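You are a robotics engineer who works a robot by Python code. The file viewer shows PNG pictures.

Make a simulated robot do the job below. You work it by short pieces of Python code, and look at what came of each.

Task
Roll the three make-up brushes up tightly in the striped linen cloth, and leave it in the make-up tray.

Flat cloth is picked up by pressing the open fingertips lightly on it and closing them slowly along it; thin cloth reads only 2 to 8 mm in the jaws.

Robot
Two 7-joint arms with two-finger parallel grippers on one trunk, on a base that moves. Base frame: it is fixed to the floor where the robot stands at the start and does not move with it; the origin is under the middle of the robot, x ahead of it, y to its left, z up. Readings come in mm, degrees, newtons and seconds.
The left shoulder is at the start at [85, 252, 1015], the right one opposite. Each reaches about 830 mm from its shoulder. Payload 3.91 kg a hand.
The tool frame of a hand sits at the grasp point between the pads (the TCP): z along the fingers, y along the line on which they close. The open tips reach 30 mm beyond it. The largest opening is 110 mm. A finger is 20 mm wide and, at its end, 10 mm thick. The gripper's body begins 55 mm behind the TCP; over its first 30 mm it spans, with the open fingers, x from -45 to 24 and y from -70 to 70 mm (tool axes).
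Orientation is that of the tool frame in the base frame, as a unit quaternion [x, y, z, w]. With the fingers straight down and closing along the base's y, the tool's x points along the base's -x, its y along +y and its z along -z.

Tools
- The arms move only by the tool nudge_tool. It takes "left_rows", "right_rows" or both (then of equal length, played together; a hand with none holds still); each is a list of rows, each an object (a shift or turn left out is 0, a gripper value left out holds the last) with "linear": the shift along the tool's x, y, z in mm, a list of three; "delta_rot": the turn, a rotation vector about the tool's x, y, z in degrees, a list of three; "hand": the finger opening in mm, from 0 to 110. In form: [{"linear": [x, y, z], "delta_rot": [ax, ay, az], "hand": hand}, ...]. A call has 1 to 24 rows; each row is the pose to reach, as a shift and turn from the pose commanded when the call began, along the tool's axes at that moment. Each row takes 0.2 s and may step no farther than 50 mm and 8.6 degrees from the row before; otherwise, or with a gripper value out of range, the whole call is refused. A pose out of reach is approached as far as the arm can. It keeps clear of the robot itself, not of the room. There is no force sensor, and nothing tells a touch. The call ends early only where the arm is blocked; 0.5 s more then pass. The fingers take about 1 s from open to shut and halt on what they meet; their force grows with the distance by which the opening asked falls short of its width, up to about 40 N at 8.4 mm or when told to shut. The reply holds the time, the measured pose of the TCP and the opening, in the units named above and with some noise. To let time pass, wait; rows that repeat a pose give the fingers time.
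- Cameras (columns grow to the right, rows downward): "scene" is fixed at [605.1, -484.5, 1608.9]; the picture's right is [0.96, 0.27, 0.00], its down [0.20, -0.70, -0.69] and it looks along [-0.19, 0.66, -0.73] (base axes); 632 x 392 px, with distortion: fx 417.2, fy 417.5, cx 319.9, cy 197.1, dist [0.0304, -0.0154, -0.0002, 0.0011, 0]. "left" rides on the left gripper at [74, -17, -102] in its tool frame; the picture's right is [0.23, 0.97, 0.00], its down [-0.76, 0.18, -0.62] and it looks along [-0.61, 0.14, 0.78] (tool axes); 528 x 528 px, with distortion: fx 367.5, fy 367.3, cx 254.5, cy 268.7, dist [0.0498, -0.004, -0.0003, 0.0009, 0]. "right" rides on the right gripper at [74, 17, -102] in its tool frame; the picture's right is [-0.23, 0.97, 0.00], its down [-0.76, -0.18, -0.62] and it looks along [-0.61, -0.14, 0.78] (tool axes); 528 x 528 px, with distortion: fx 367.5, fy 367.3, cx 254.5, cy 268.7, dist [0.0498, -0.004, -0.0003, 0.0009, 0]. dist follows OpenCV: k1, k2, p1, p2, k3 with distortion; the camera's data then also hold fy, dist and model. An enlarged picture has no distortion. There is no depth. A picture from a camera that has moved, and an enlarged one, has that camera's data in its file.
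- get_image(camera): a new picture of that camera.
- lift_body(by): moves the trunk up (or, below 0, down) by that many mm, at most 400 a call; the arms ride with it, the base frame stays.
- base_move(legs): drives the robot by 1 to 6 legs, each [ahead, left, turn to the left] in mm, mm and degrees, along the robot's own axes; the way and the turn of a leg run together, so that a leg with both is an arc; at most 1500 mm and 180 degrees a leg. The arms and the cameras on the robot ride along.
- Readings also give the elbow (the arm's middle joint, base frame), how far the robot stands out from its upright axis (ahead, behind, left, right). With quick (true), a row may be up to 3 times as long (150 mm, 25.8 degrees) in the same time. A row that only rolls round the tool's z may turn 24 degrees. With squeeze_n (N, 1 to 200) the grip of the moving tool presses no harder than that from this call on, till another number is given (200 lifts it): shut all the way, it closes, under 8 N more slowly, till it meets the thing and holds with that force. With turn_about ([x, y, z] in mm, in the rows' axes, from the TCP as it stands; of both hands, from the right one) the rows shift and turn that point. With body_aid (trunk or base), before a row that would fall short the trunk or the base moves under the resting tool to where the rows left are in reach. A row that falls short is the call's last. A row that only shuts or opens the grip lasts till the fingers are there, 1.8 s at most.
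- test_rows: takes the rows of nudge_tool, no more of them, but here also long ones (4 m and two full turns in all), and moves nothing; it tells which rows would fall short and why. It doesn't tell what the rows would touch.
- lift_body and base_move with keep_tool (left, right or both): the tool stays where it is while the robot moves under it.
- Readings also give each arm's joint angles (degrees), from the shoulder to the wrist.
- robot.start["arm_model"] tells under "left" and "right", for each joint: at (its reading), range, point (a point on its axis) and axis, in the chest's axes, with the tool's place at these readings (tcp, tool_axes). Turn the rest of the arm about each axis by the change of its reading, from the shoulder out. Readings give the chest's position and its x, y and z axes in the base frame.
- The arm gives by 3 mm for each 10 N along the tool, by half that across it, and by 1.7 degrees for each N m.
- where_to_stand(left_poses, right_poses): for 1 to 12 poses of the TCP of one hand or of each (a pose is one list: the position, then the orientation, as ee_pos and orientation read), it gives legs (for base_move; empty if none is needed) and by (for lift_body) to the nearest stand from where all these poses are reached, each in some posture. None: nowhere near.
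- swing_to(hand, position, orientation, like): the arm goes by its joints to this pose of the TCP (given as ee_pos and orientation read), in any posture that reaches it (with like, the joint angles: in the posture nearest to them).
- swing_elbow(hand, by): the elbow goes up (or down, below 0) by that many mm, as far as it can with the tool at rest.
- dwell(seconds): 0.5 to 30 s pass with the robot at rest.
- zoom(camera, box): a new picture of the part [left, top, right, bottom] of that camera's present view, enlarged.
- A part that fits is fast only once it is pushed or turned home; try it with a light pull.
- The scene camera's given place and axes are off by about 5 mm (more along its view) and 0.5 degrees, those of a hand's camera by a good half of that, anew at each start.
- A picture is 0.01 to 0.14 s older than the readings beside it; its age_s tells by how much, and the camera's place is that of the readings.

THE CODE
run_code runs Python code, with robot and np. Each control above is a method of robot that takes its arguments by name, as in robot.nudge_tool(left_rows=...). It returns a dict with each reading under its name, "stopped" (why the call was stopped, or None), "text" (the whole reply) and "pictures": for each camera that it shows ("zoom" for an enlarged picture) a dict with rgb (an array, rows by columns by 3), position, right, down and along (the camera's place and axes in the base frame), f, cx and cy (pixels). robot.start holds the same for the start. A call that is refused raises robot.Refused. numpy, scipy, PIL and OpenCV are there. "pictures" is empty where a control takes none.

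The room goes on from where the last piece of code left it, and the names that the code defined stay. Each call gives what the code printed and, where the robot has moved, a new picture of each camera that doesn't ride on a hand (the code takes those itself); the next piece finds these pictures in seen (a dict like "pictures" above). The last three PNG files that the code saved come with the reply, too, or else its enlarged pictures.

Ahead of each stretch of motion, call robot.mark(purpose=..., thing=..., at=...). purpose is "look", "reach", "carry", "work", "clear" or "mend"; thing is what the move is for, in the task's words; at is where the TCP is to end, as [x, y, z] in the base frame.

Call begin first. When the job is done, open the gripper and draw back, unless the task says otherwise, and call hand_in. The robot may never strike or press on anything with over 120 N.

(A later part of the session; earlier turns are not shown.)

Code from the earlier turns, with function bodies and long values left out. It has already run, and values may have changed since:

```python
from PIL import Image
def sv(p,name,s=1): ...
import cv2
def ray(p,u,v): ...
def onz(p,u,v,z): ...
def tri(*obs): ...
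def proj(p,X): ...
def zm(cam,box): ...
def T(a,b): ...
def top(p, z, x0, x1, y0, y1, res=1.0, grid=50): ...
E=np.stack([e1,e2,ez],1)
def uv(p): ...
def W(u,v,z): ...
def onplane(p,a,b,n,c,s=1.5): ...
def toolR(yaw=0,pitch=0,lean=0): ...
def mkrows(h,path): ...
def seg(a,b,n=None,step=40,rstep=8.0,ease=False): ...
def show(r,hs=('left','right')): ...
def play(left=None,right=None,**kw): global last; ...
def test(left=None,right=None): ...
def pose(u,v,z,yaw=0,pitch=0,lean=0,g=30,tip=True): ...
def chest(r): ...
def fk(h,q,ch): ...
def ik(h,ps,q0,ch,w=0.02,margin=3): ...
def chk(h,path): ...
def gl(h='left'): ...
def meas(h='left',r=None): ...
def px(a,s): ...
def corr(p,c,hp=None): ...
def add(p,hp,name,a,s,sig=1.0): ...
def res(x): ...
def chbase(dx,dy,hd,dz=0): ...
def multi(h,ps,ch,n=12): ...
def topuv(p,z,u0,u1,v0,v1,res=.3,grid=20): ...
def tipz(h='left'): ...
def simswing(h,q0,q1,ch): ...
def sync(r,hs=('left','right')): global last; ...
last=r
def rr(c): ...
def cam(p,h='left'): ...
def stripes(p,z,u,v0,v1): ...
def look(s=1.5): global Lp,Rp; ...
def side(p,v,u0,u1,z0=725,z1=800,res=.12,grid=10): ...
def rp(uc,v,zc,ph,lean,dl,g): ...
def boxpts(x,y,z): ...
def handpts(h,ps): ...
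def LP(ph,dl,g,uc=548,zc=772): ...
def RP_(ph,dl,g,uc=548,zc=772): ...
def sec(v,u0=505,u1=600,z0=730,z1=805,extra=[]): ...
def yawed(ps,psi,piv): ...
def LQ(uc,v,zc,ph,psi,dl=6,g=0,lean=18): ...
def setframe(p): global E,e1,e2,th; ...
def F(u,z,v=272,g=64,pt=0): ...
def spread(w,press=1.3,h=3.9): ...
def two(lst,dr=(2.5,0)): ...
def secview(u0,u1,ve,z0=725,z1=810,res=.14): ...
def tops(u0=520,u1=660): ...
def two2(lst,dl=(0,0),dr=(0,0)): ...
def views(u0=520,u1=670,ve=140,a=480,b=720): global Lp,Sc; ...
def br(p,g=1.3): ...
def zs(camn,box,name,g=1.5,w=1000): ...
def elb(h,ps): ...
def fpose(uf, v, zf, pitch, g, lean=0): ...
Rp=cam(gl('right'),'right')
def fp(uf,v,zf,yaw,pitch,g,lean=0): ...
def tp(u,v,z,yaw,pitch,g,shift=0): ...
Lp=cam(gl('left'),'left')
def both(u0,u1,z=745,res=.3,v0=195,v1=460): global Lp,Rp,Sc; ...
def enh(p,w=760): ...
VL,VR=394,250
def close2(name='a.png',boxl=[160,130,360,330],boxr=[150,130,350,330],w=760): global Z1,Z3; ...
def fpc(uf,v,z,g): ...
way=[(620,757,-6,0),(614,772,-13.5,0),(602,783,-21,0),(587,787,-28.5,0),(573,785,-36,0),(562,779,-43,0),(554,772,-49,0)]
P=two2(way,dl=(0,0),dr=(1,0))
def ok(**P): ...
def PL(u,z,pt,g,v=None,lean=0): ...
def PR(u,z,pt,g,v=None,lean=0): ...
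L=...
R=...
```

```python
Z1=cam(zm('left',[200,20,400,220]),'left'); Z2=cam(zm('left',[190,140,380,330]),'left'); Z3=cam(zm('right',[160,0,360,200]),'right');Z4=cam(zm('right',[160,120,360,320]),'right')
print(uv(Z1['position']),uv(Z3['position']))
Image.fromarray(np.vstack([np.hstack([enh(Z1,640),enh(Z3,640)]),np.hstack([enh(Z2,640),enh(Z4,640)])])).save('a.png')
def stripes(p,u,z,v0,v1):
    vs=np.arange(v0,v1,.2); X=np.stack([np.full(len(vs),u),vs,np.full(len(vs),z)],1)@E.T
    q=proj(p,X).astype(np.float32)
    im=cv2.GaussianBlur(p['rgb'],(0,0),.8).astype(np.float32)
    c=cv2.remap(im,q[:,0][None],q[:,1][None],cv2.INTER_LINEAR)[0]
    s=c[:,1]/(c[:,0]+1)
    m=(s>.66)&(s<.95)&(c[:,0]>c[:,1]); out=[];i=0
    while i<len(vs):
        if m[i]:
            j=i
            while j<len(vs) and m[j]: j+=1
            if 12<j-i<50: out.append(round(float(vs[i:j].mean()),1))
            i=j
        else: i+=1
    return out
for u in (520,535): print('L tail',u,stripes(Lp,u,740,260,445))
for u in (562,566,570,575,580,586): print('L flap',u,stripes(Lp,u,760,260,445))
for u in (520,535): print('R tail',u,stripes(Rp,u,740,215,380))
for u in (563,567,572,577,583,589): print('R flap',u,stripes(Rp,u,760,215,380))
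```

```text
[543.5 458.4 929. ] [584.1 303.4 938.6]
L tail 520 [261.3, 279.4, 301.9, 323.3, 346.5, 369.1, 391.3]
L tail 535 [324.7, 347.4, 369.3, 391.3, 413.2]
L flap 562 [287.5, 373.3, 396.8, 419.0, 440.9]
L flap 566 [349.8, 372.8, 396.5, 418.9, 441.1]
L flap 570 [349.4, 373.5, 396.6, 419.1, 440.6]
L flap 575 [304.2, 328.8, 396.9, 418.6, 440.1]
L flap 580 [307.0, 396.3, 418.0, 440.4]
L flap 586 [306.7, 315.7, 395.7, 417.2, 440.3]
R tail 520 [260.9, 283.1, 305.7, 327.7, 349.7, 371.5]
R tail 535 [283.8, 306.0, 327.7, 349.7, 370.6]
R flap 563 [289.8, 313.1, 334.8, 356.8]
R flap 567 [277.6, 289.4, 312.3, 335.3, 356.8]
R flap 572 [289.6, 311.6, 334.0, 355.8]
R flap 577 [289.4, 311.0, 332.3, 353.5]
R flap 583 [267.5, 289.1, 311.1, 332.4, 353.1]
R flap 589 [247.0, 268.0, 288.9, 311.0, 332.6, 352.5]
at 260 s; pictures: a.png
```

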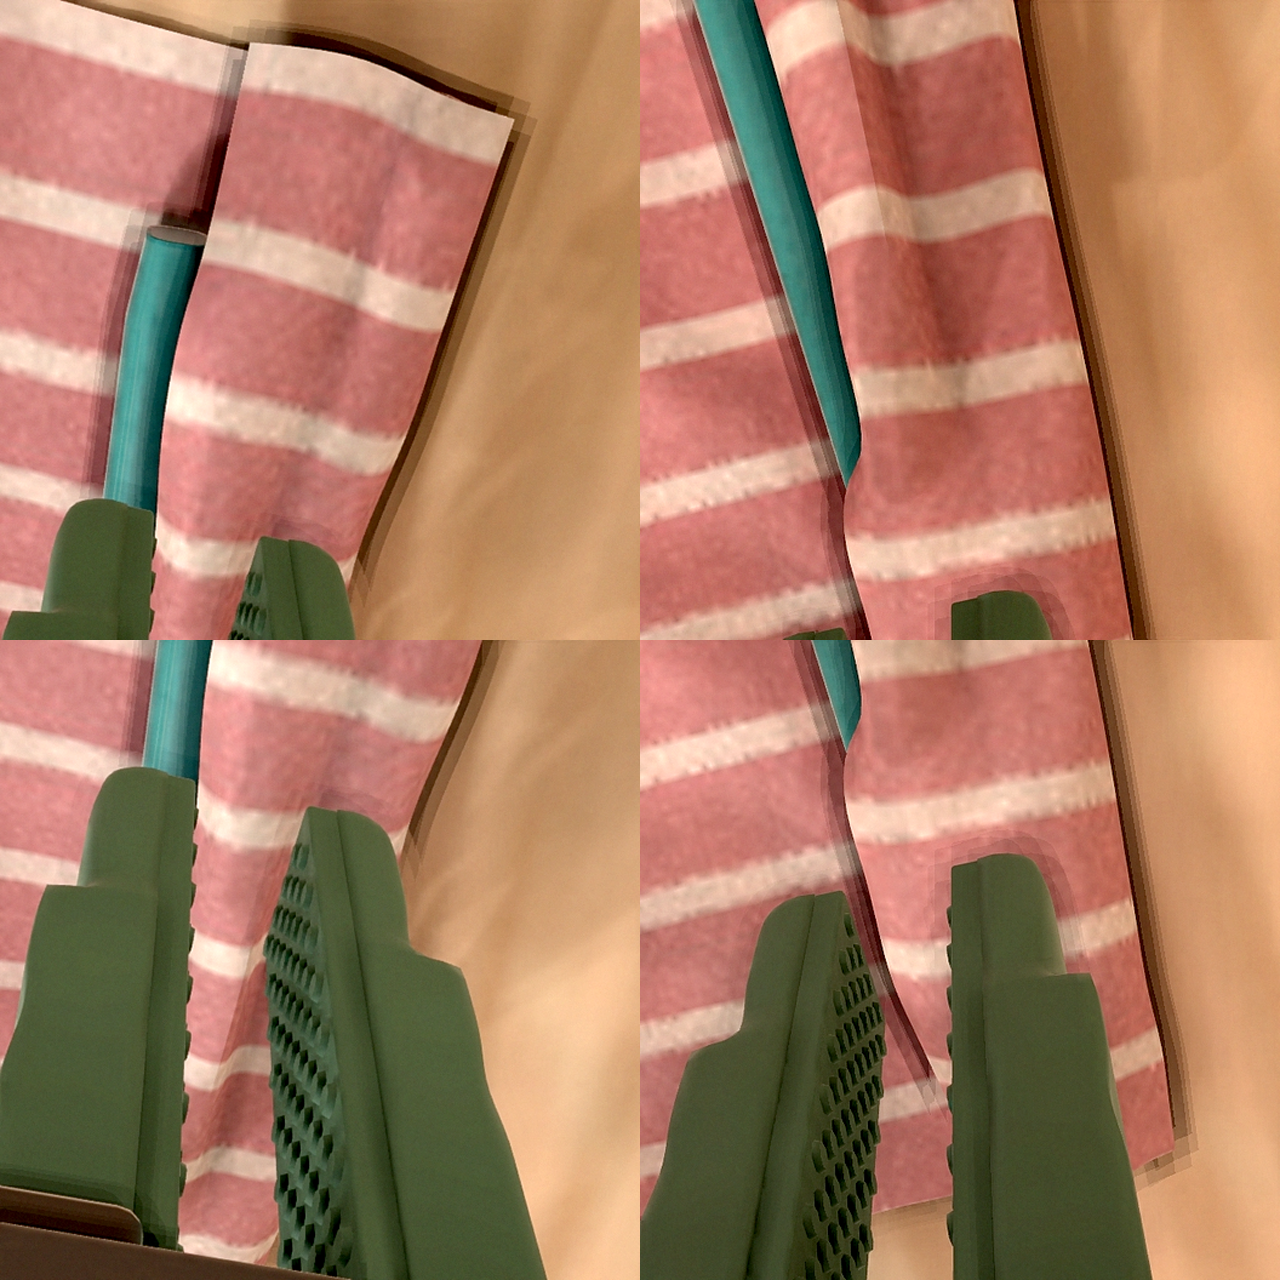

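```python
VL,VR,LN=383,277,-19
def bk(h,ub,z,g,pt=0):   # pose by the inner face of the rear finger
    return pose(ub-g/2,VL if h=='left' else VR,z,0,pt,0 if h=='left' else LN,g)
L=[pose(567,VL,785,0,0,0,36),bk('left',596,774,53),bk('left',596,757,53),bk('left',596,746,53),bk('left',595,742.5,51),bk('left',593,742.5,45),bk('left',591.5,742.5,39),bk('left',590.5,742.5,34),bk('left',590.5,742.5,34)]
R=[pose(571,VR,787,0,0,LN,36),bk('right',599,777,51),bk('right',599,760,51),bk('right',599,749,51),bk('right',598,745.5,49),bk('right',596,745.5,43),bk('right',594,745.5,37),bk('right',593,745.5,32),bk('right',593,745.5,32)]
print(chk('left',L),chk('right',R))
if ok(left=L,right=R):
    robot.mark(purpose='work',thing='press the three brushes together in the fold of the cloth',at=list(map(float,L[-1][0])))
    play(left=L,right=R,squeeze_n=10)
    print(tipz('left'),tipz('right'))
    both(500,660,758,0.35)
    close2('c.png',[110,20,410,320],[110,20,410,320])
```

```text
(9, [np.float64(17.0), 0]) (9, [np.float64(17.0), 0])
left uvz [573.8 385.5 773. ] err [0.3 2.5 0.5] rerr [0. 0. 0.] w 34.7 elbow [296.0, 576.9, 1033.0] q [129.0, 29.5, -106.7, 81.2, 96.0, -76.1, -48.9]
right uvz [578.4 266.7 771.3] err [ 1.4 -0.5 -2.6] rerr [ 0.1 -0.1 -0. ] w 32.8 elbow [463.4, -51.6, 958.5] q [113.7, 6.5, -84.6, 70.4, -95.8, 72.1, -18.2]
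t 262.5 stopped None chest [69.2, 125.4, 1029.9]
[573.8 385.5 743. ] [578.4 276.5 742.9]
at 263 s; pictures: scene, a.png, b.png, c.png
```

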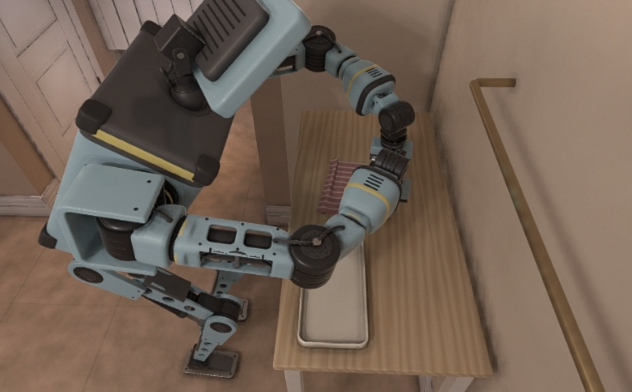

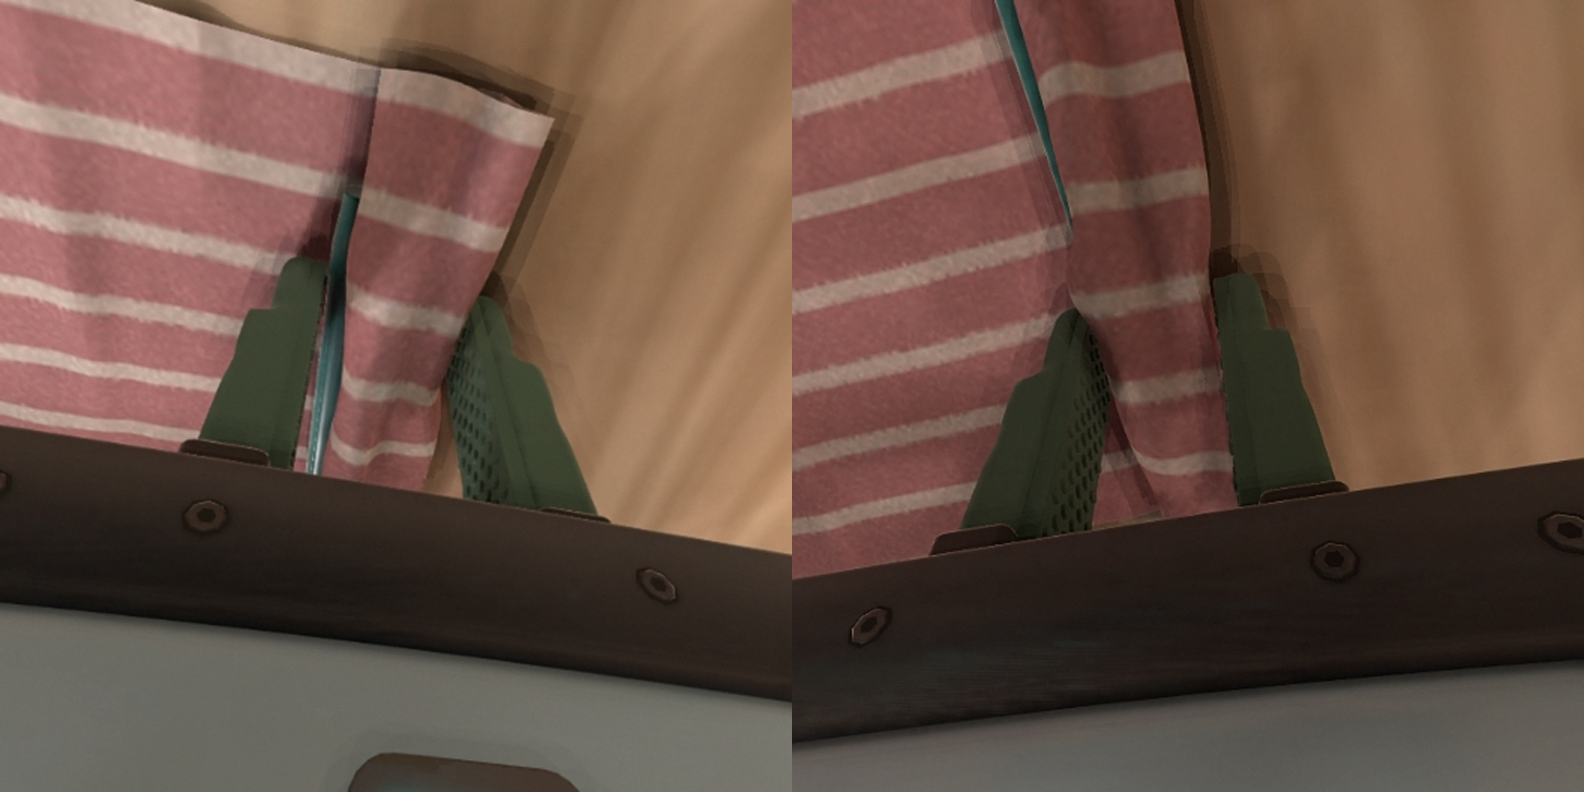

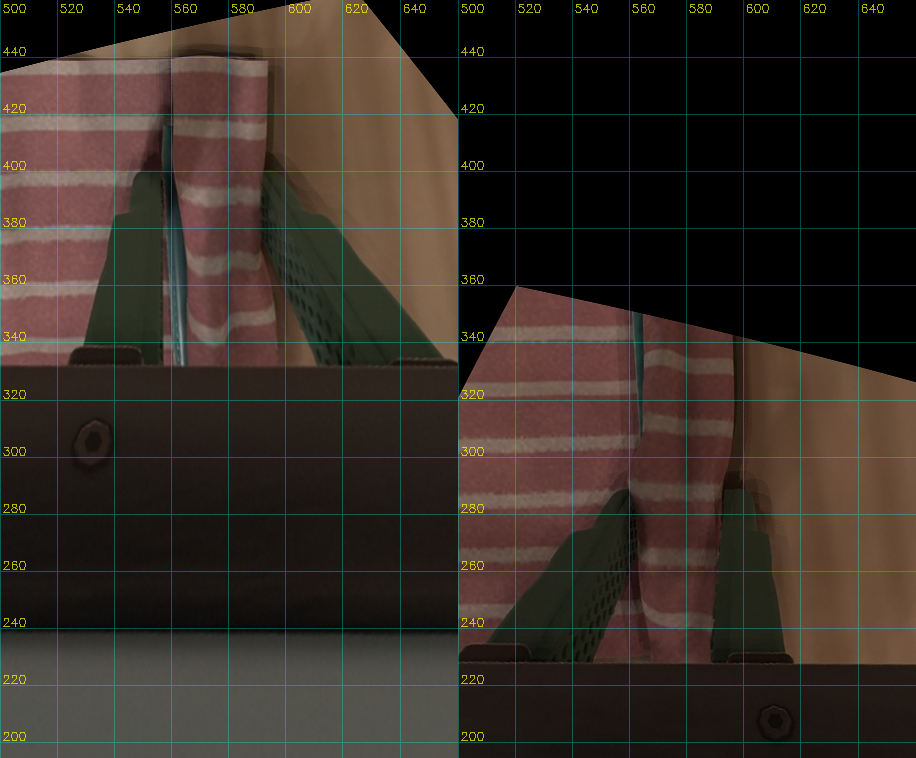

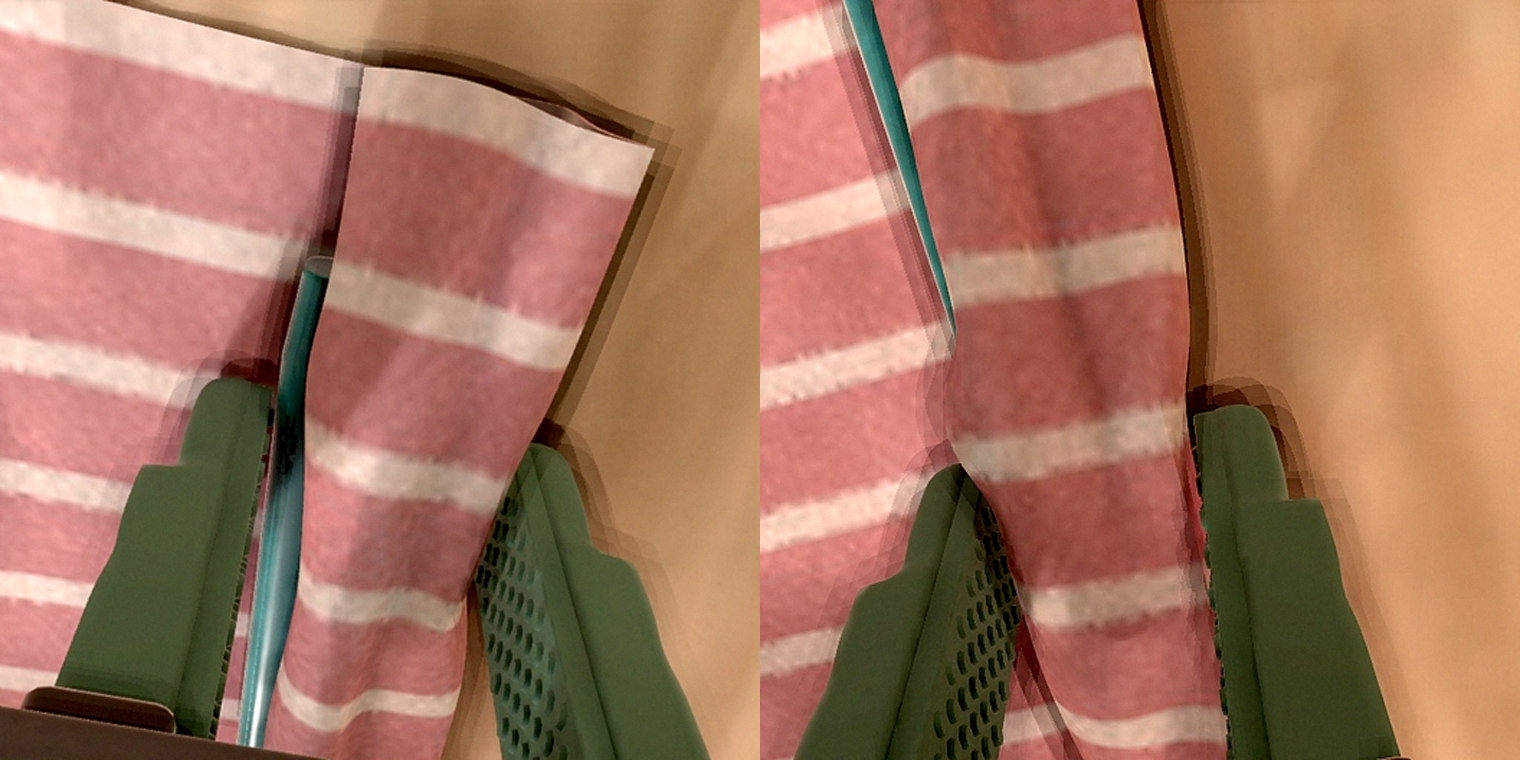

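```python
L=[PL(573.5,742.5,0,29),PL(573.5,742.5,0,29),PL(573.5,743,0,39),PL(573.5,755,0,41),PL(571,778,0,40),PL(552,792,0,36,385),PL(515,797,0,32,390),PL(472,797,0,32,395),PL(435,794,0,32,399),PL(411,788,0,32,401),PL(404,785,0,32,401)]
R=[PR(577,747,0,28,None,LN),PR(577,747,0,28,None,LN),PR(577,747,0,38,None,LN),PR(577,759,0,40,None,LN),PR(574,781,0,40,275,-18),PR(555,794,0,36,270,-15),PR(517,798,0,32,264,-11),PR(474,798,0,32,260,-7),PR(437,795,0,32,258,-3),PR(413,789,0,32,258,0),PR(406,786,0,32,258,0)]
print(chk('left',L),chk('right',R))
if ok(left=L,right=R):
    play(left=L[:2],right=R[:2],squeeze_n=10)
    close2('c.png',[110,20,410,320],[110,20,410,320])
    robot.mark(purpose='reach',thing='near edge of the striped linen cloth',at=list(map(float,L[-1][0])))
    play(left=L[2:],right=R[2:],squeeze_n=20)
    print(tipz('left'),tipz('right'))
    both(360,520,742,0.35)
```

```text
(11, [np.float64(43.28972164382671), 0]) (11, [np.float64(43.0446186306625), np.float64(4.000000000000004)])
left uvz [573.7 385.3 773.2] err [0.2 2.3 0.7] rerr [-0.1 -0.1  0. ] w 29.4 elbow [297.4, 580.4, 1032.3] q [129.0, 29.5, -106.7, 81.2, 96.1, -76.2, -48.9]
right uvz [577.  268.5 775.4] err [0.  1.3 0. ] rerr [ 0.1 -0.1  0.1] w 27.7 elbow [461.2, -51.3, 958.3] q [113.9, 6.5, -84.5, 70.6, -95.7, 72.3, -18.0]
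t 263.3 stopped None chest [69.2, 125.4, 1029.9]
left uvz [404.5 402.8 816. ] err [0.5 1.8 1. ] rerr [-0.  -0.2  0. ] w 32.3 elbow [191.1, 665.0, 1063.6] q [138.6, 52.5, -108.2, 124.2, 92.8, -79.3, -29.1]
right uvz [405.7 258.7 817.1] err [-0.3  0.7  1.1] rerr [-0.1  0.1 -0.1] w 33.0 elbow [457.5, -19.3, 1006.0] q [122.9, 0.8, -89.7, 96.9, -91.8, 90.5, 15.5]
t 265.9 stopped None chest [69.3, 125.4, 1027.1]
[404.5 402.8 786. ] [405.6 258.6 787.1]
at 266 s; pictures: scene, c.png, a.png, b.png
```

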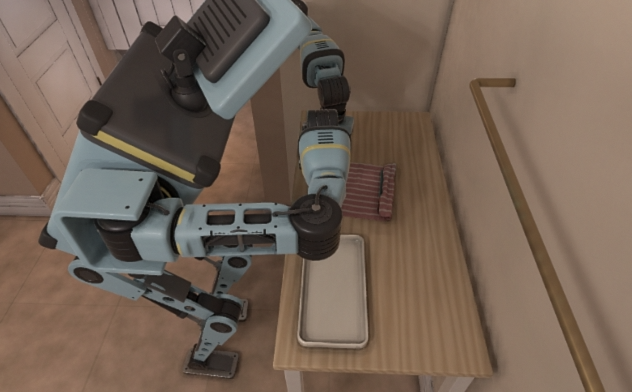

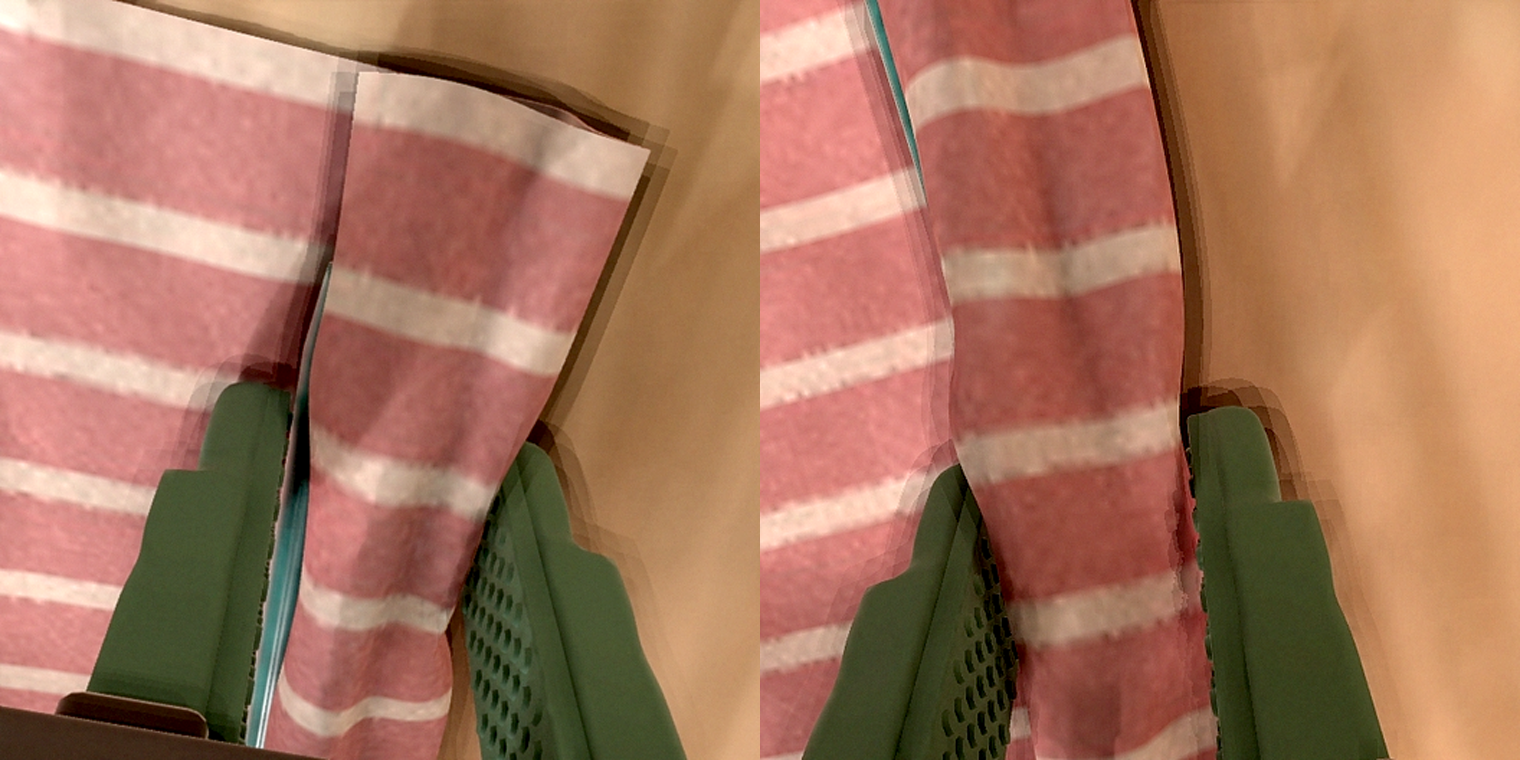

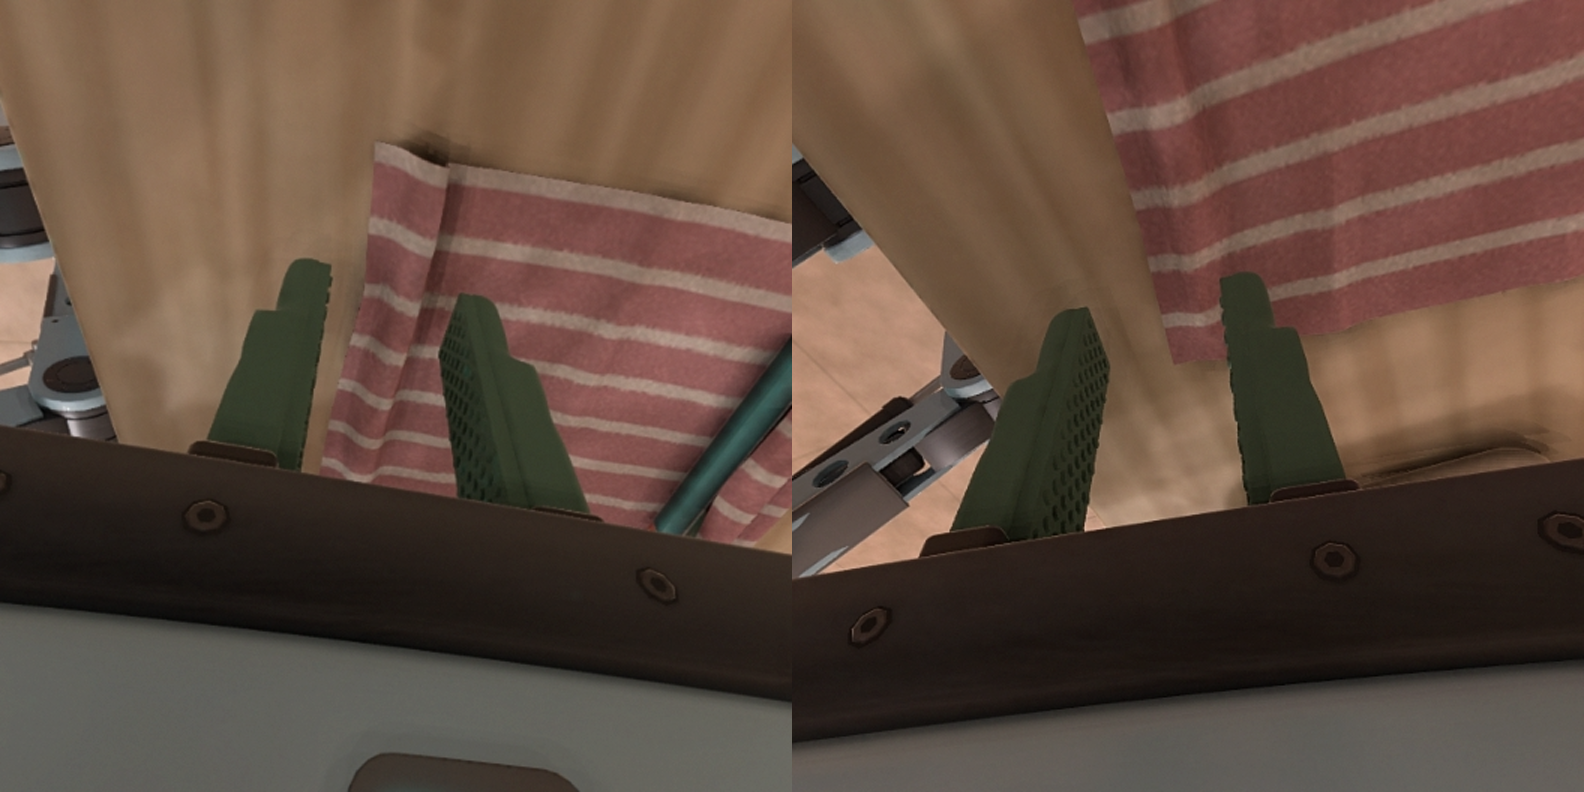

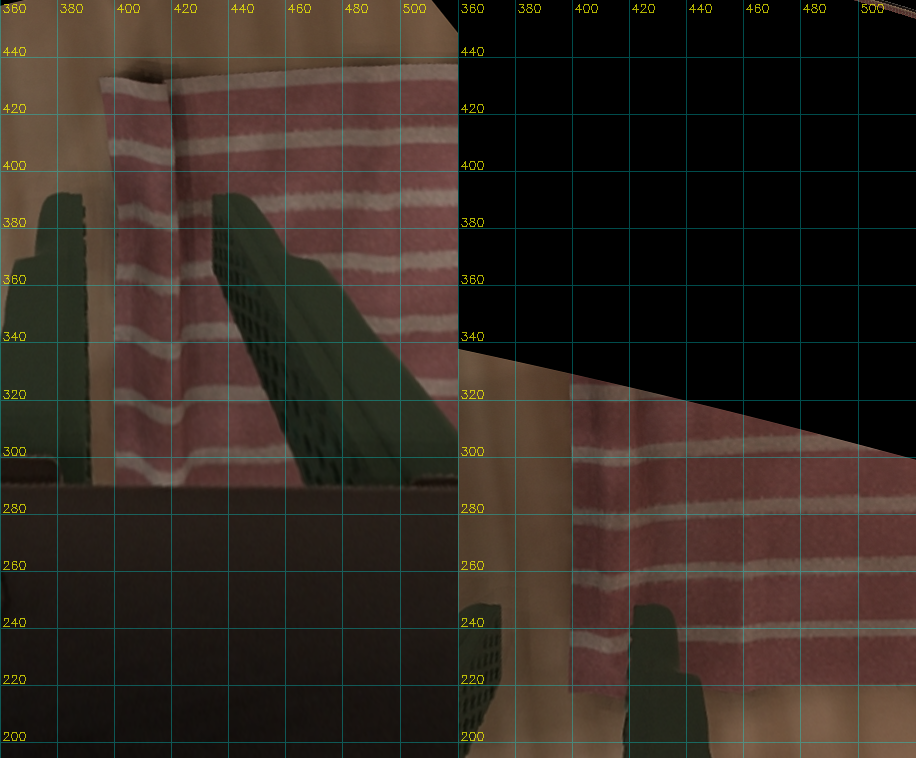

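```python
Z1=cam(zm('left',[200,80,350,230]),'left'); Z3=cam(zm('right',[190,100,340,250]),'right')
A=topuv(Z1,744,380,445,375,440,.09,10); B=topuv(Z3,744,380,445,215,280,.09,10)
Image.fromarray(np.clip(np.hstack([A,B])*1.6,0,255).astype(np.uint8)).save('a.png')
zs('scene',[355,155,410,225],'b.png',1.5,700)
Image.fromarray(br({'rgb':secview(530,630,228,z1=800,res=.1)},1.5)).save('c.png')
```

```text
at 266 s; pictures: a.png, b.png, c.png
```

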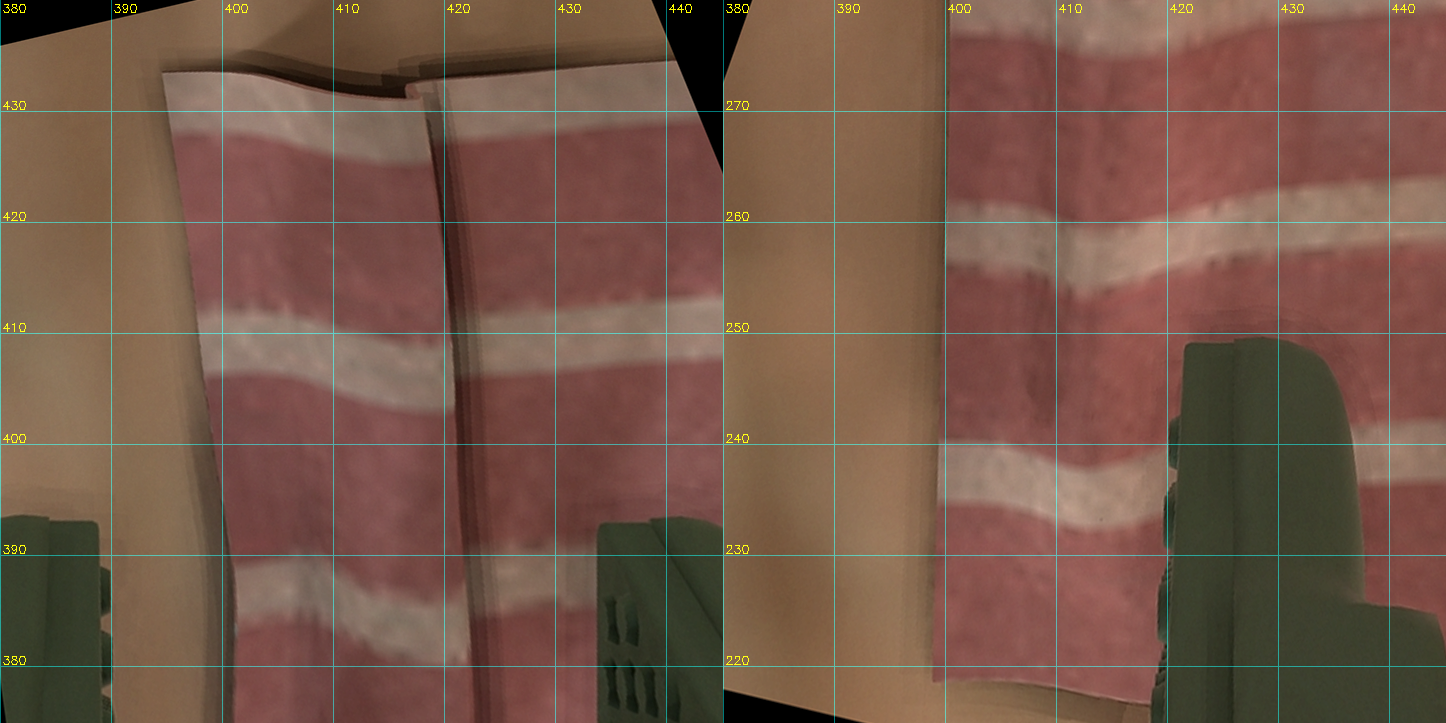

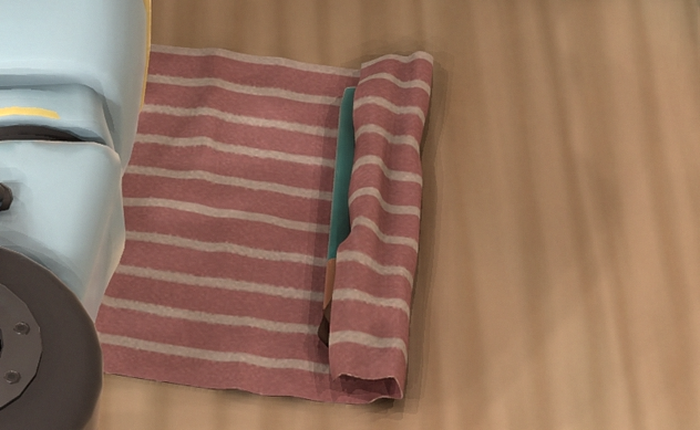

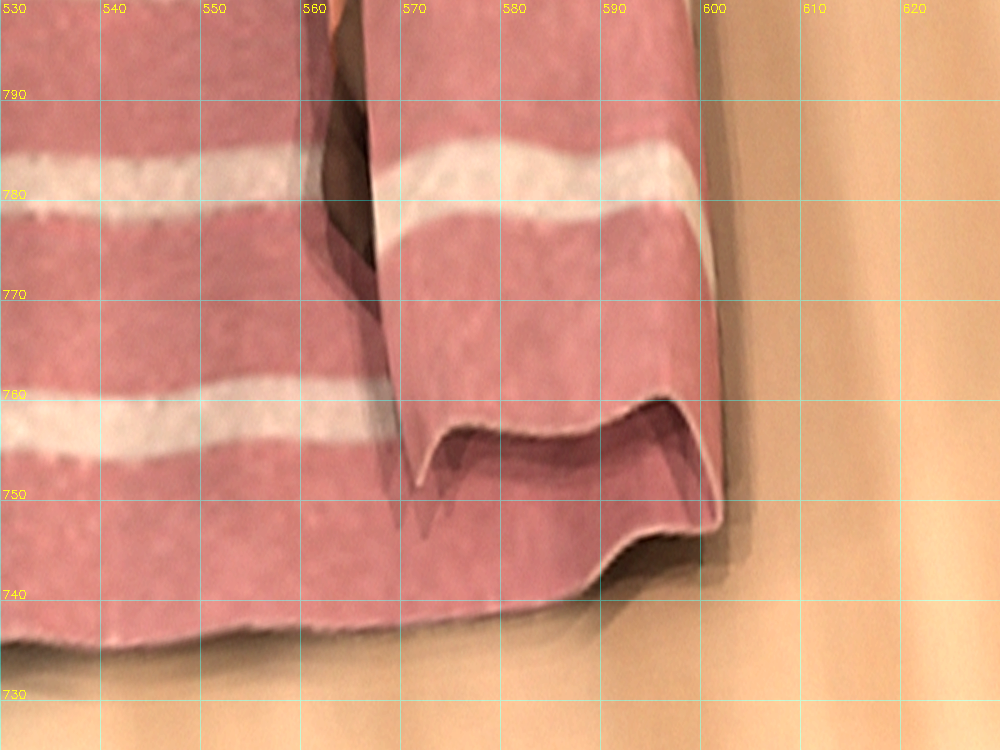

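```python
VL,VR,LN=396,256,0
L=[bk('left',410,768,26),bk('left',409.5,753,26),bk('left',409.5,745,26),bk('left',409.5,740.6,26)]
R=[bk('right',410,768,26),bk('right',409.5,753,26),bk('right',409.5,745,26),bk('right',409.5,740.4,26)]
print(chk('left',L),chk('right',R))
if ok(left=L,right=R):
    robot.mark(purpose='reach',thing='near edge of the striped linen cloth',at=list(map(float,L[-1][0])))
    play(left=L,right=R)
    print(tipz('left'),tipz('right'))
    close2('c.png')
    both(360,520,742,0.35)
```

```text
(4, [np.float64(19.05255888325766), 0]) (4, [np.float64(20.223748416156678), 0])
left uvz [397.2 397.  771.8] err [0.7 1.  1.2] rerr [-0.2  0.   0.1] w 26.4 elbow [201.0, 662.0, 1039.2] q [133.0, 51.3, -111.1, 124.6, 86.1, -75.0, -26.4]
right uvz [396.7 256.6 771.3] err [0.2 0.6 0.9] rerr [-0.1 -0.1 -0.1] w 25.9 elbow [459.1, -20.6, 981.4] q [118.4, 0.7, -94.0, 97.4, -96.6, 86.8, 16.7]
t 267.4 stopped None chest [68.6, 125.5, 1031.4]
[397.2 396.9 741.8] [396.8 256.5 741.3]
at 267 s; pictures: scene, c.png, a.png, b.png
```

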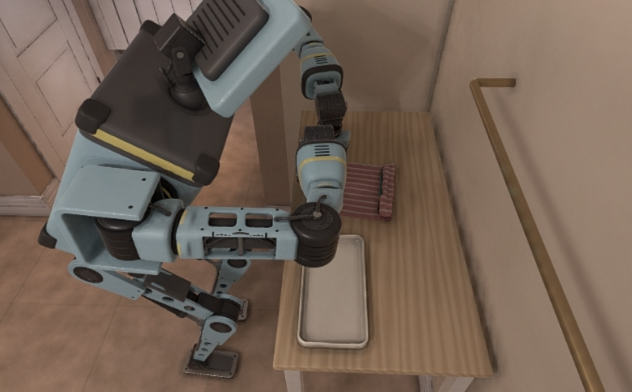

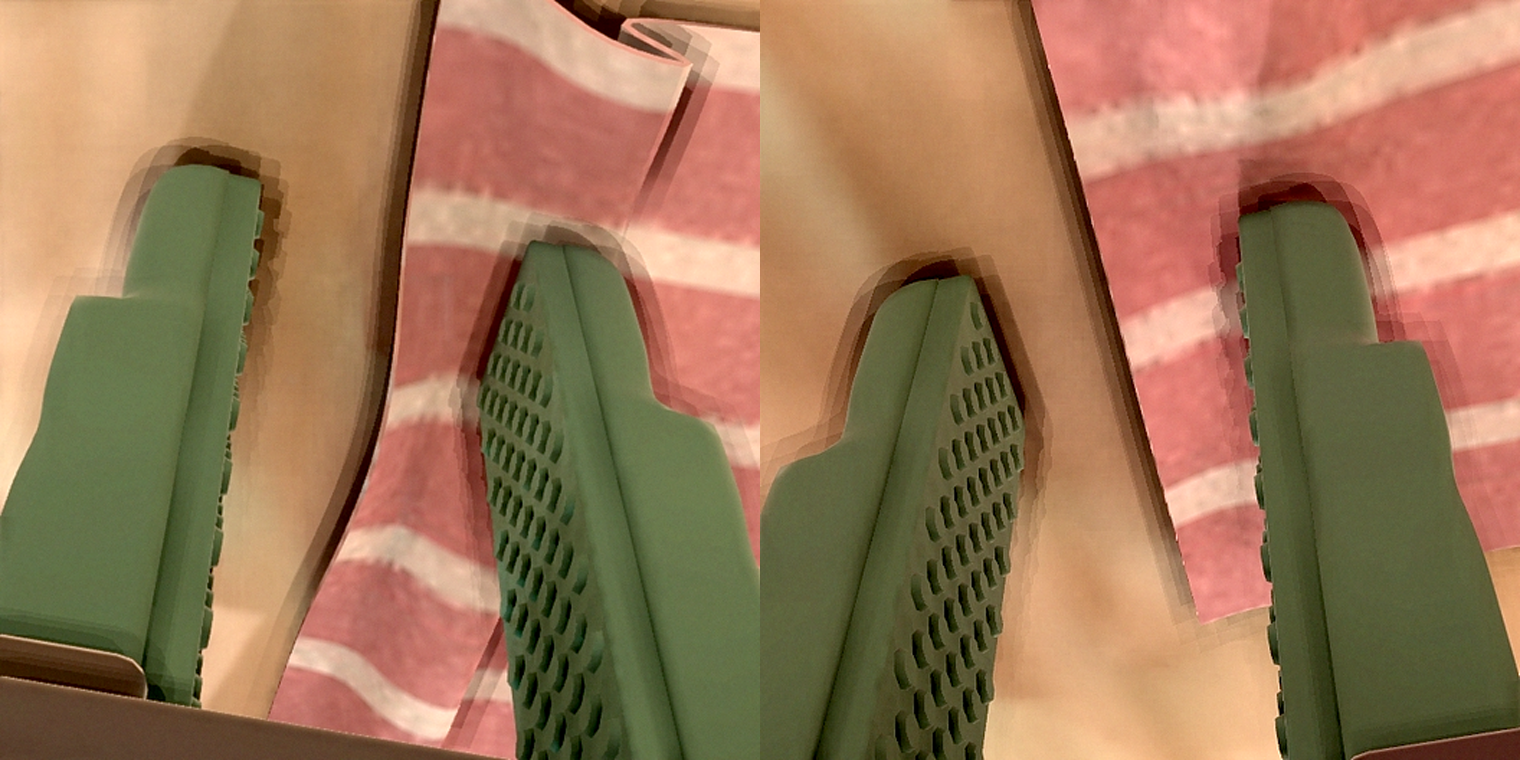

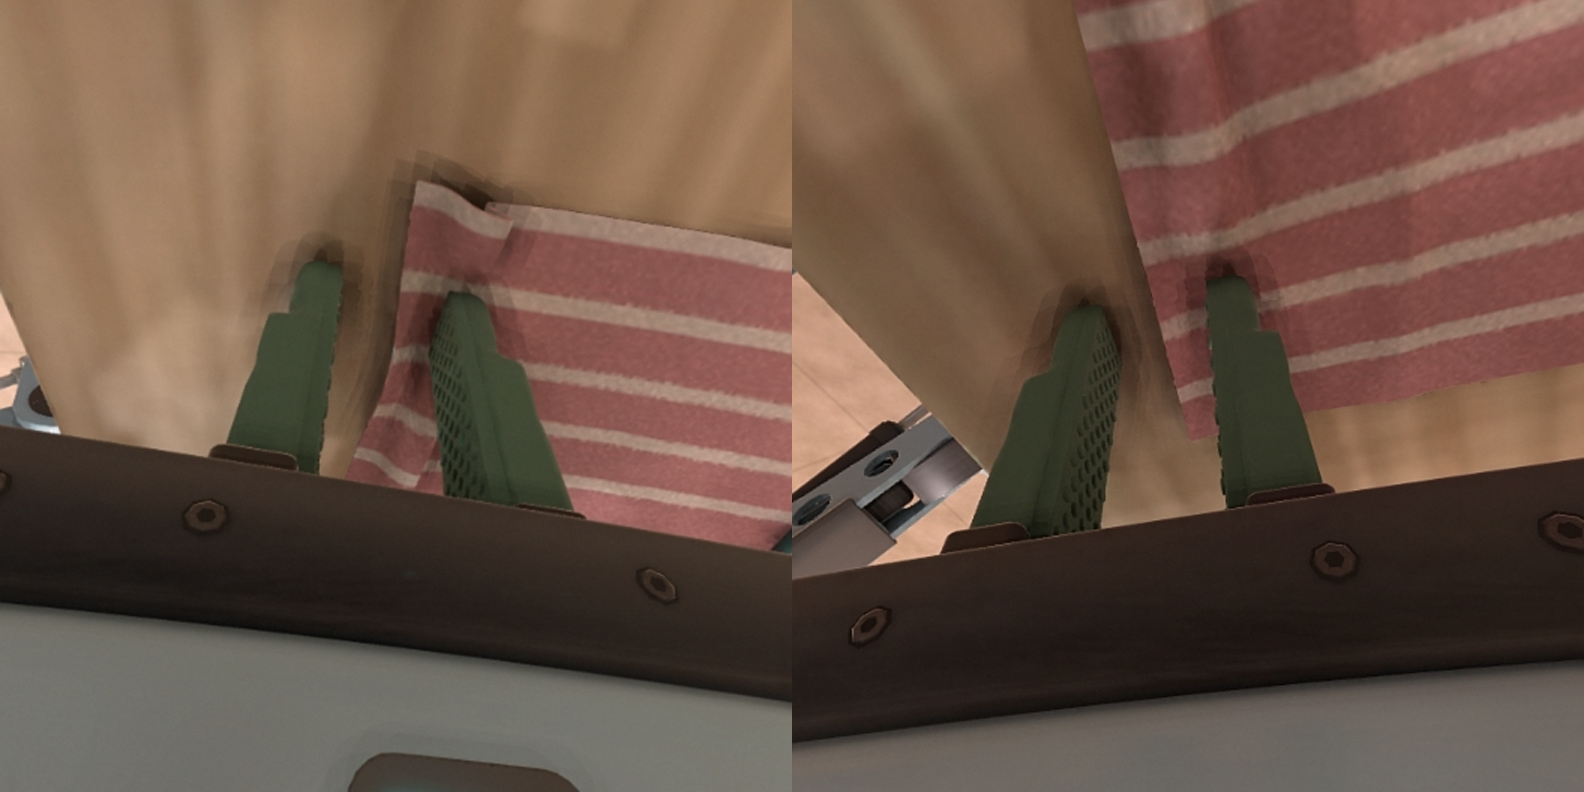

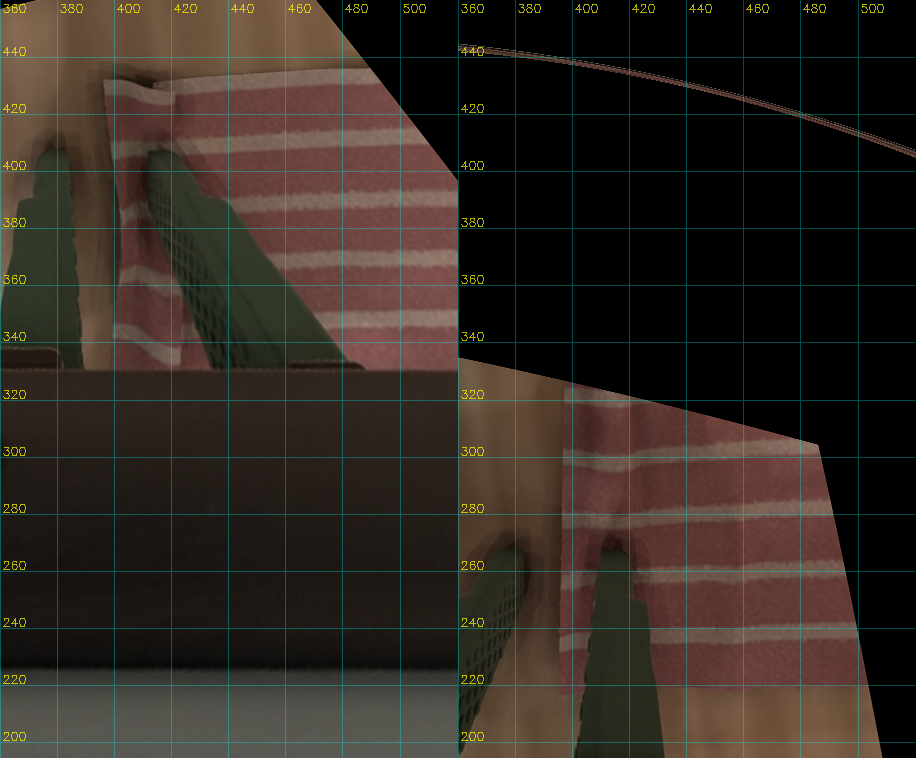

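```python
def bkc(h,ub,zb,g,pt):
    ge=max(g,2); R_=toolR(0,pt,0); p=W(ub,VL if h=='left' else VR,zb)-ge/2*R_[:,1]
    return [p-30*R_[:,2],R_,g]
print(uv(toolR(0,0,0)[:,1]))
gs=[21,16,11,6,0,0]
L=[bkc('left',409.5,740.5,g,-2) for g in gs]; R=[bkc('right',409.5,740.3,g,-3) for g in gs]
print([uv(x[0]+30*x[1][:,2]) for x in R])
```

```text
[ 1. -0.  0.]
[array([399. , 256. , 739.8]), array([401.5, 256. , 739.9]), array([404., 256., 740.]), array([406.5, 256. , 740.1]), array([408.5, 256. , 740.2]), array([408.5, 256. , 740.2])]
at 267 s; pictures: none, as the robot has not moved
```

```python
if ok(left=L,right=R):
    robot.mark(purpose='reach',thing='near edge of the striped linen cloth',at=list(map(float,L[-1][0])))
    play(left=L,right=R,squeeze_n=20)
    print(tipz('left'),tipz('right'))
    close2('c.png')
    both(360,520,742,0.35)
```

```text
left uvz [407.9 398.  771.6] err [0.4 2.  1.2] rerr [ 0. -0.  0.] w 1.6 elbow [199.1, 661.2, 1041.4] q [132.7, 51.1, -110.7, 123.6, 84.3, -74.2, -26.6]
right uvz [406.7 257.1 771. ] err [-0.3  1.1  0.8] rerr [ 0.2 -0.  -0.1] w 1.5 elbow [457.8, -19.9, 985.8] q [119.2, 0.8, -94.9, 97.5, -98.9, 86.6, 16.8]
t 268.9 stopped None chest [68.4, 125.5, 1031.4]
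[408.9 398.  741.6] [408.2 257.2 741. ]
at 269 s; pictures: scene, c.png, a.png, b.png
```

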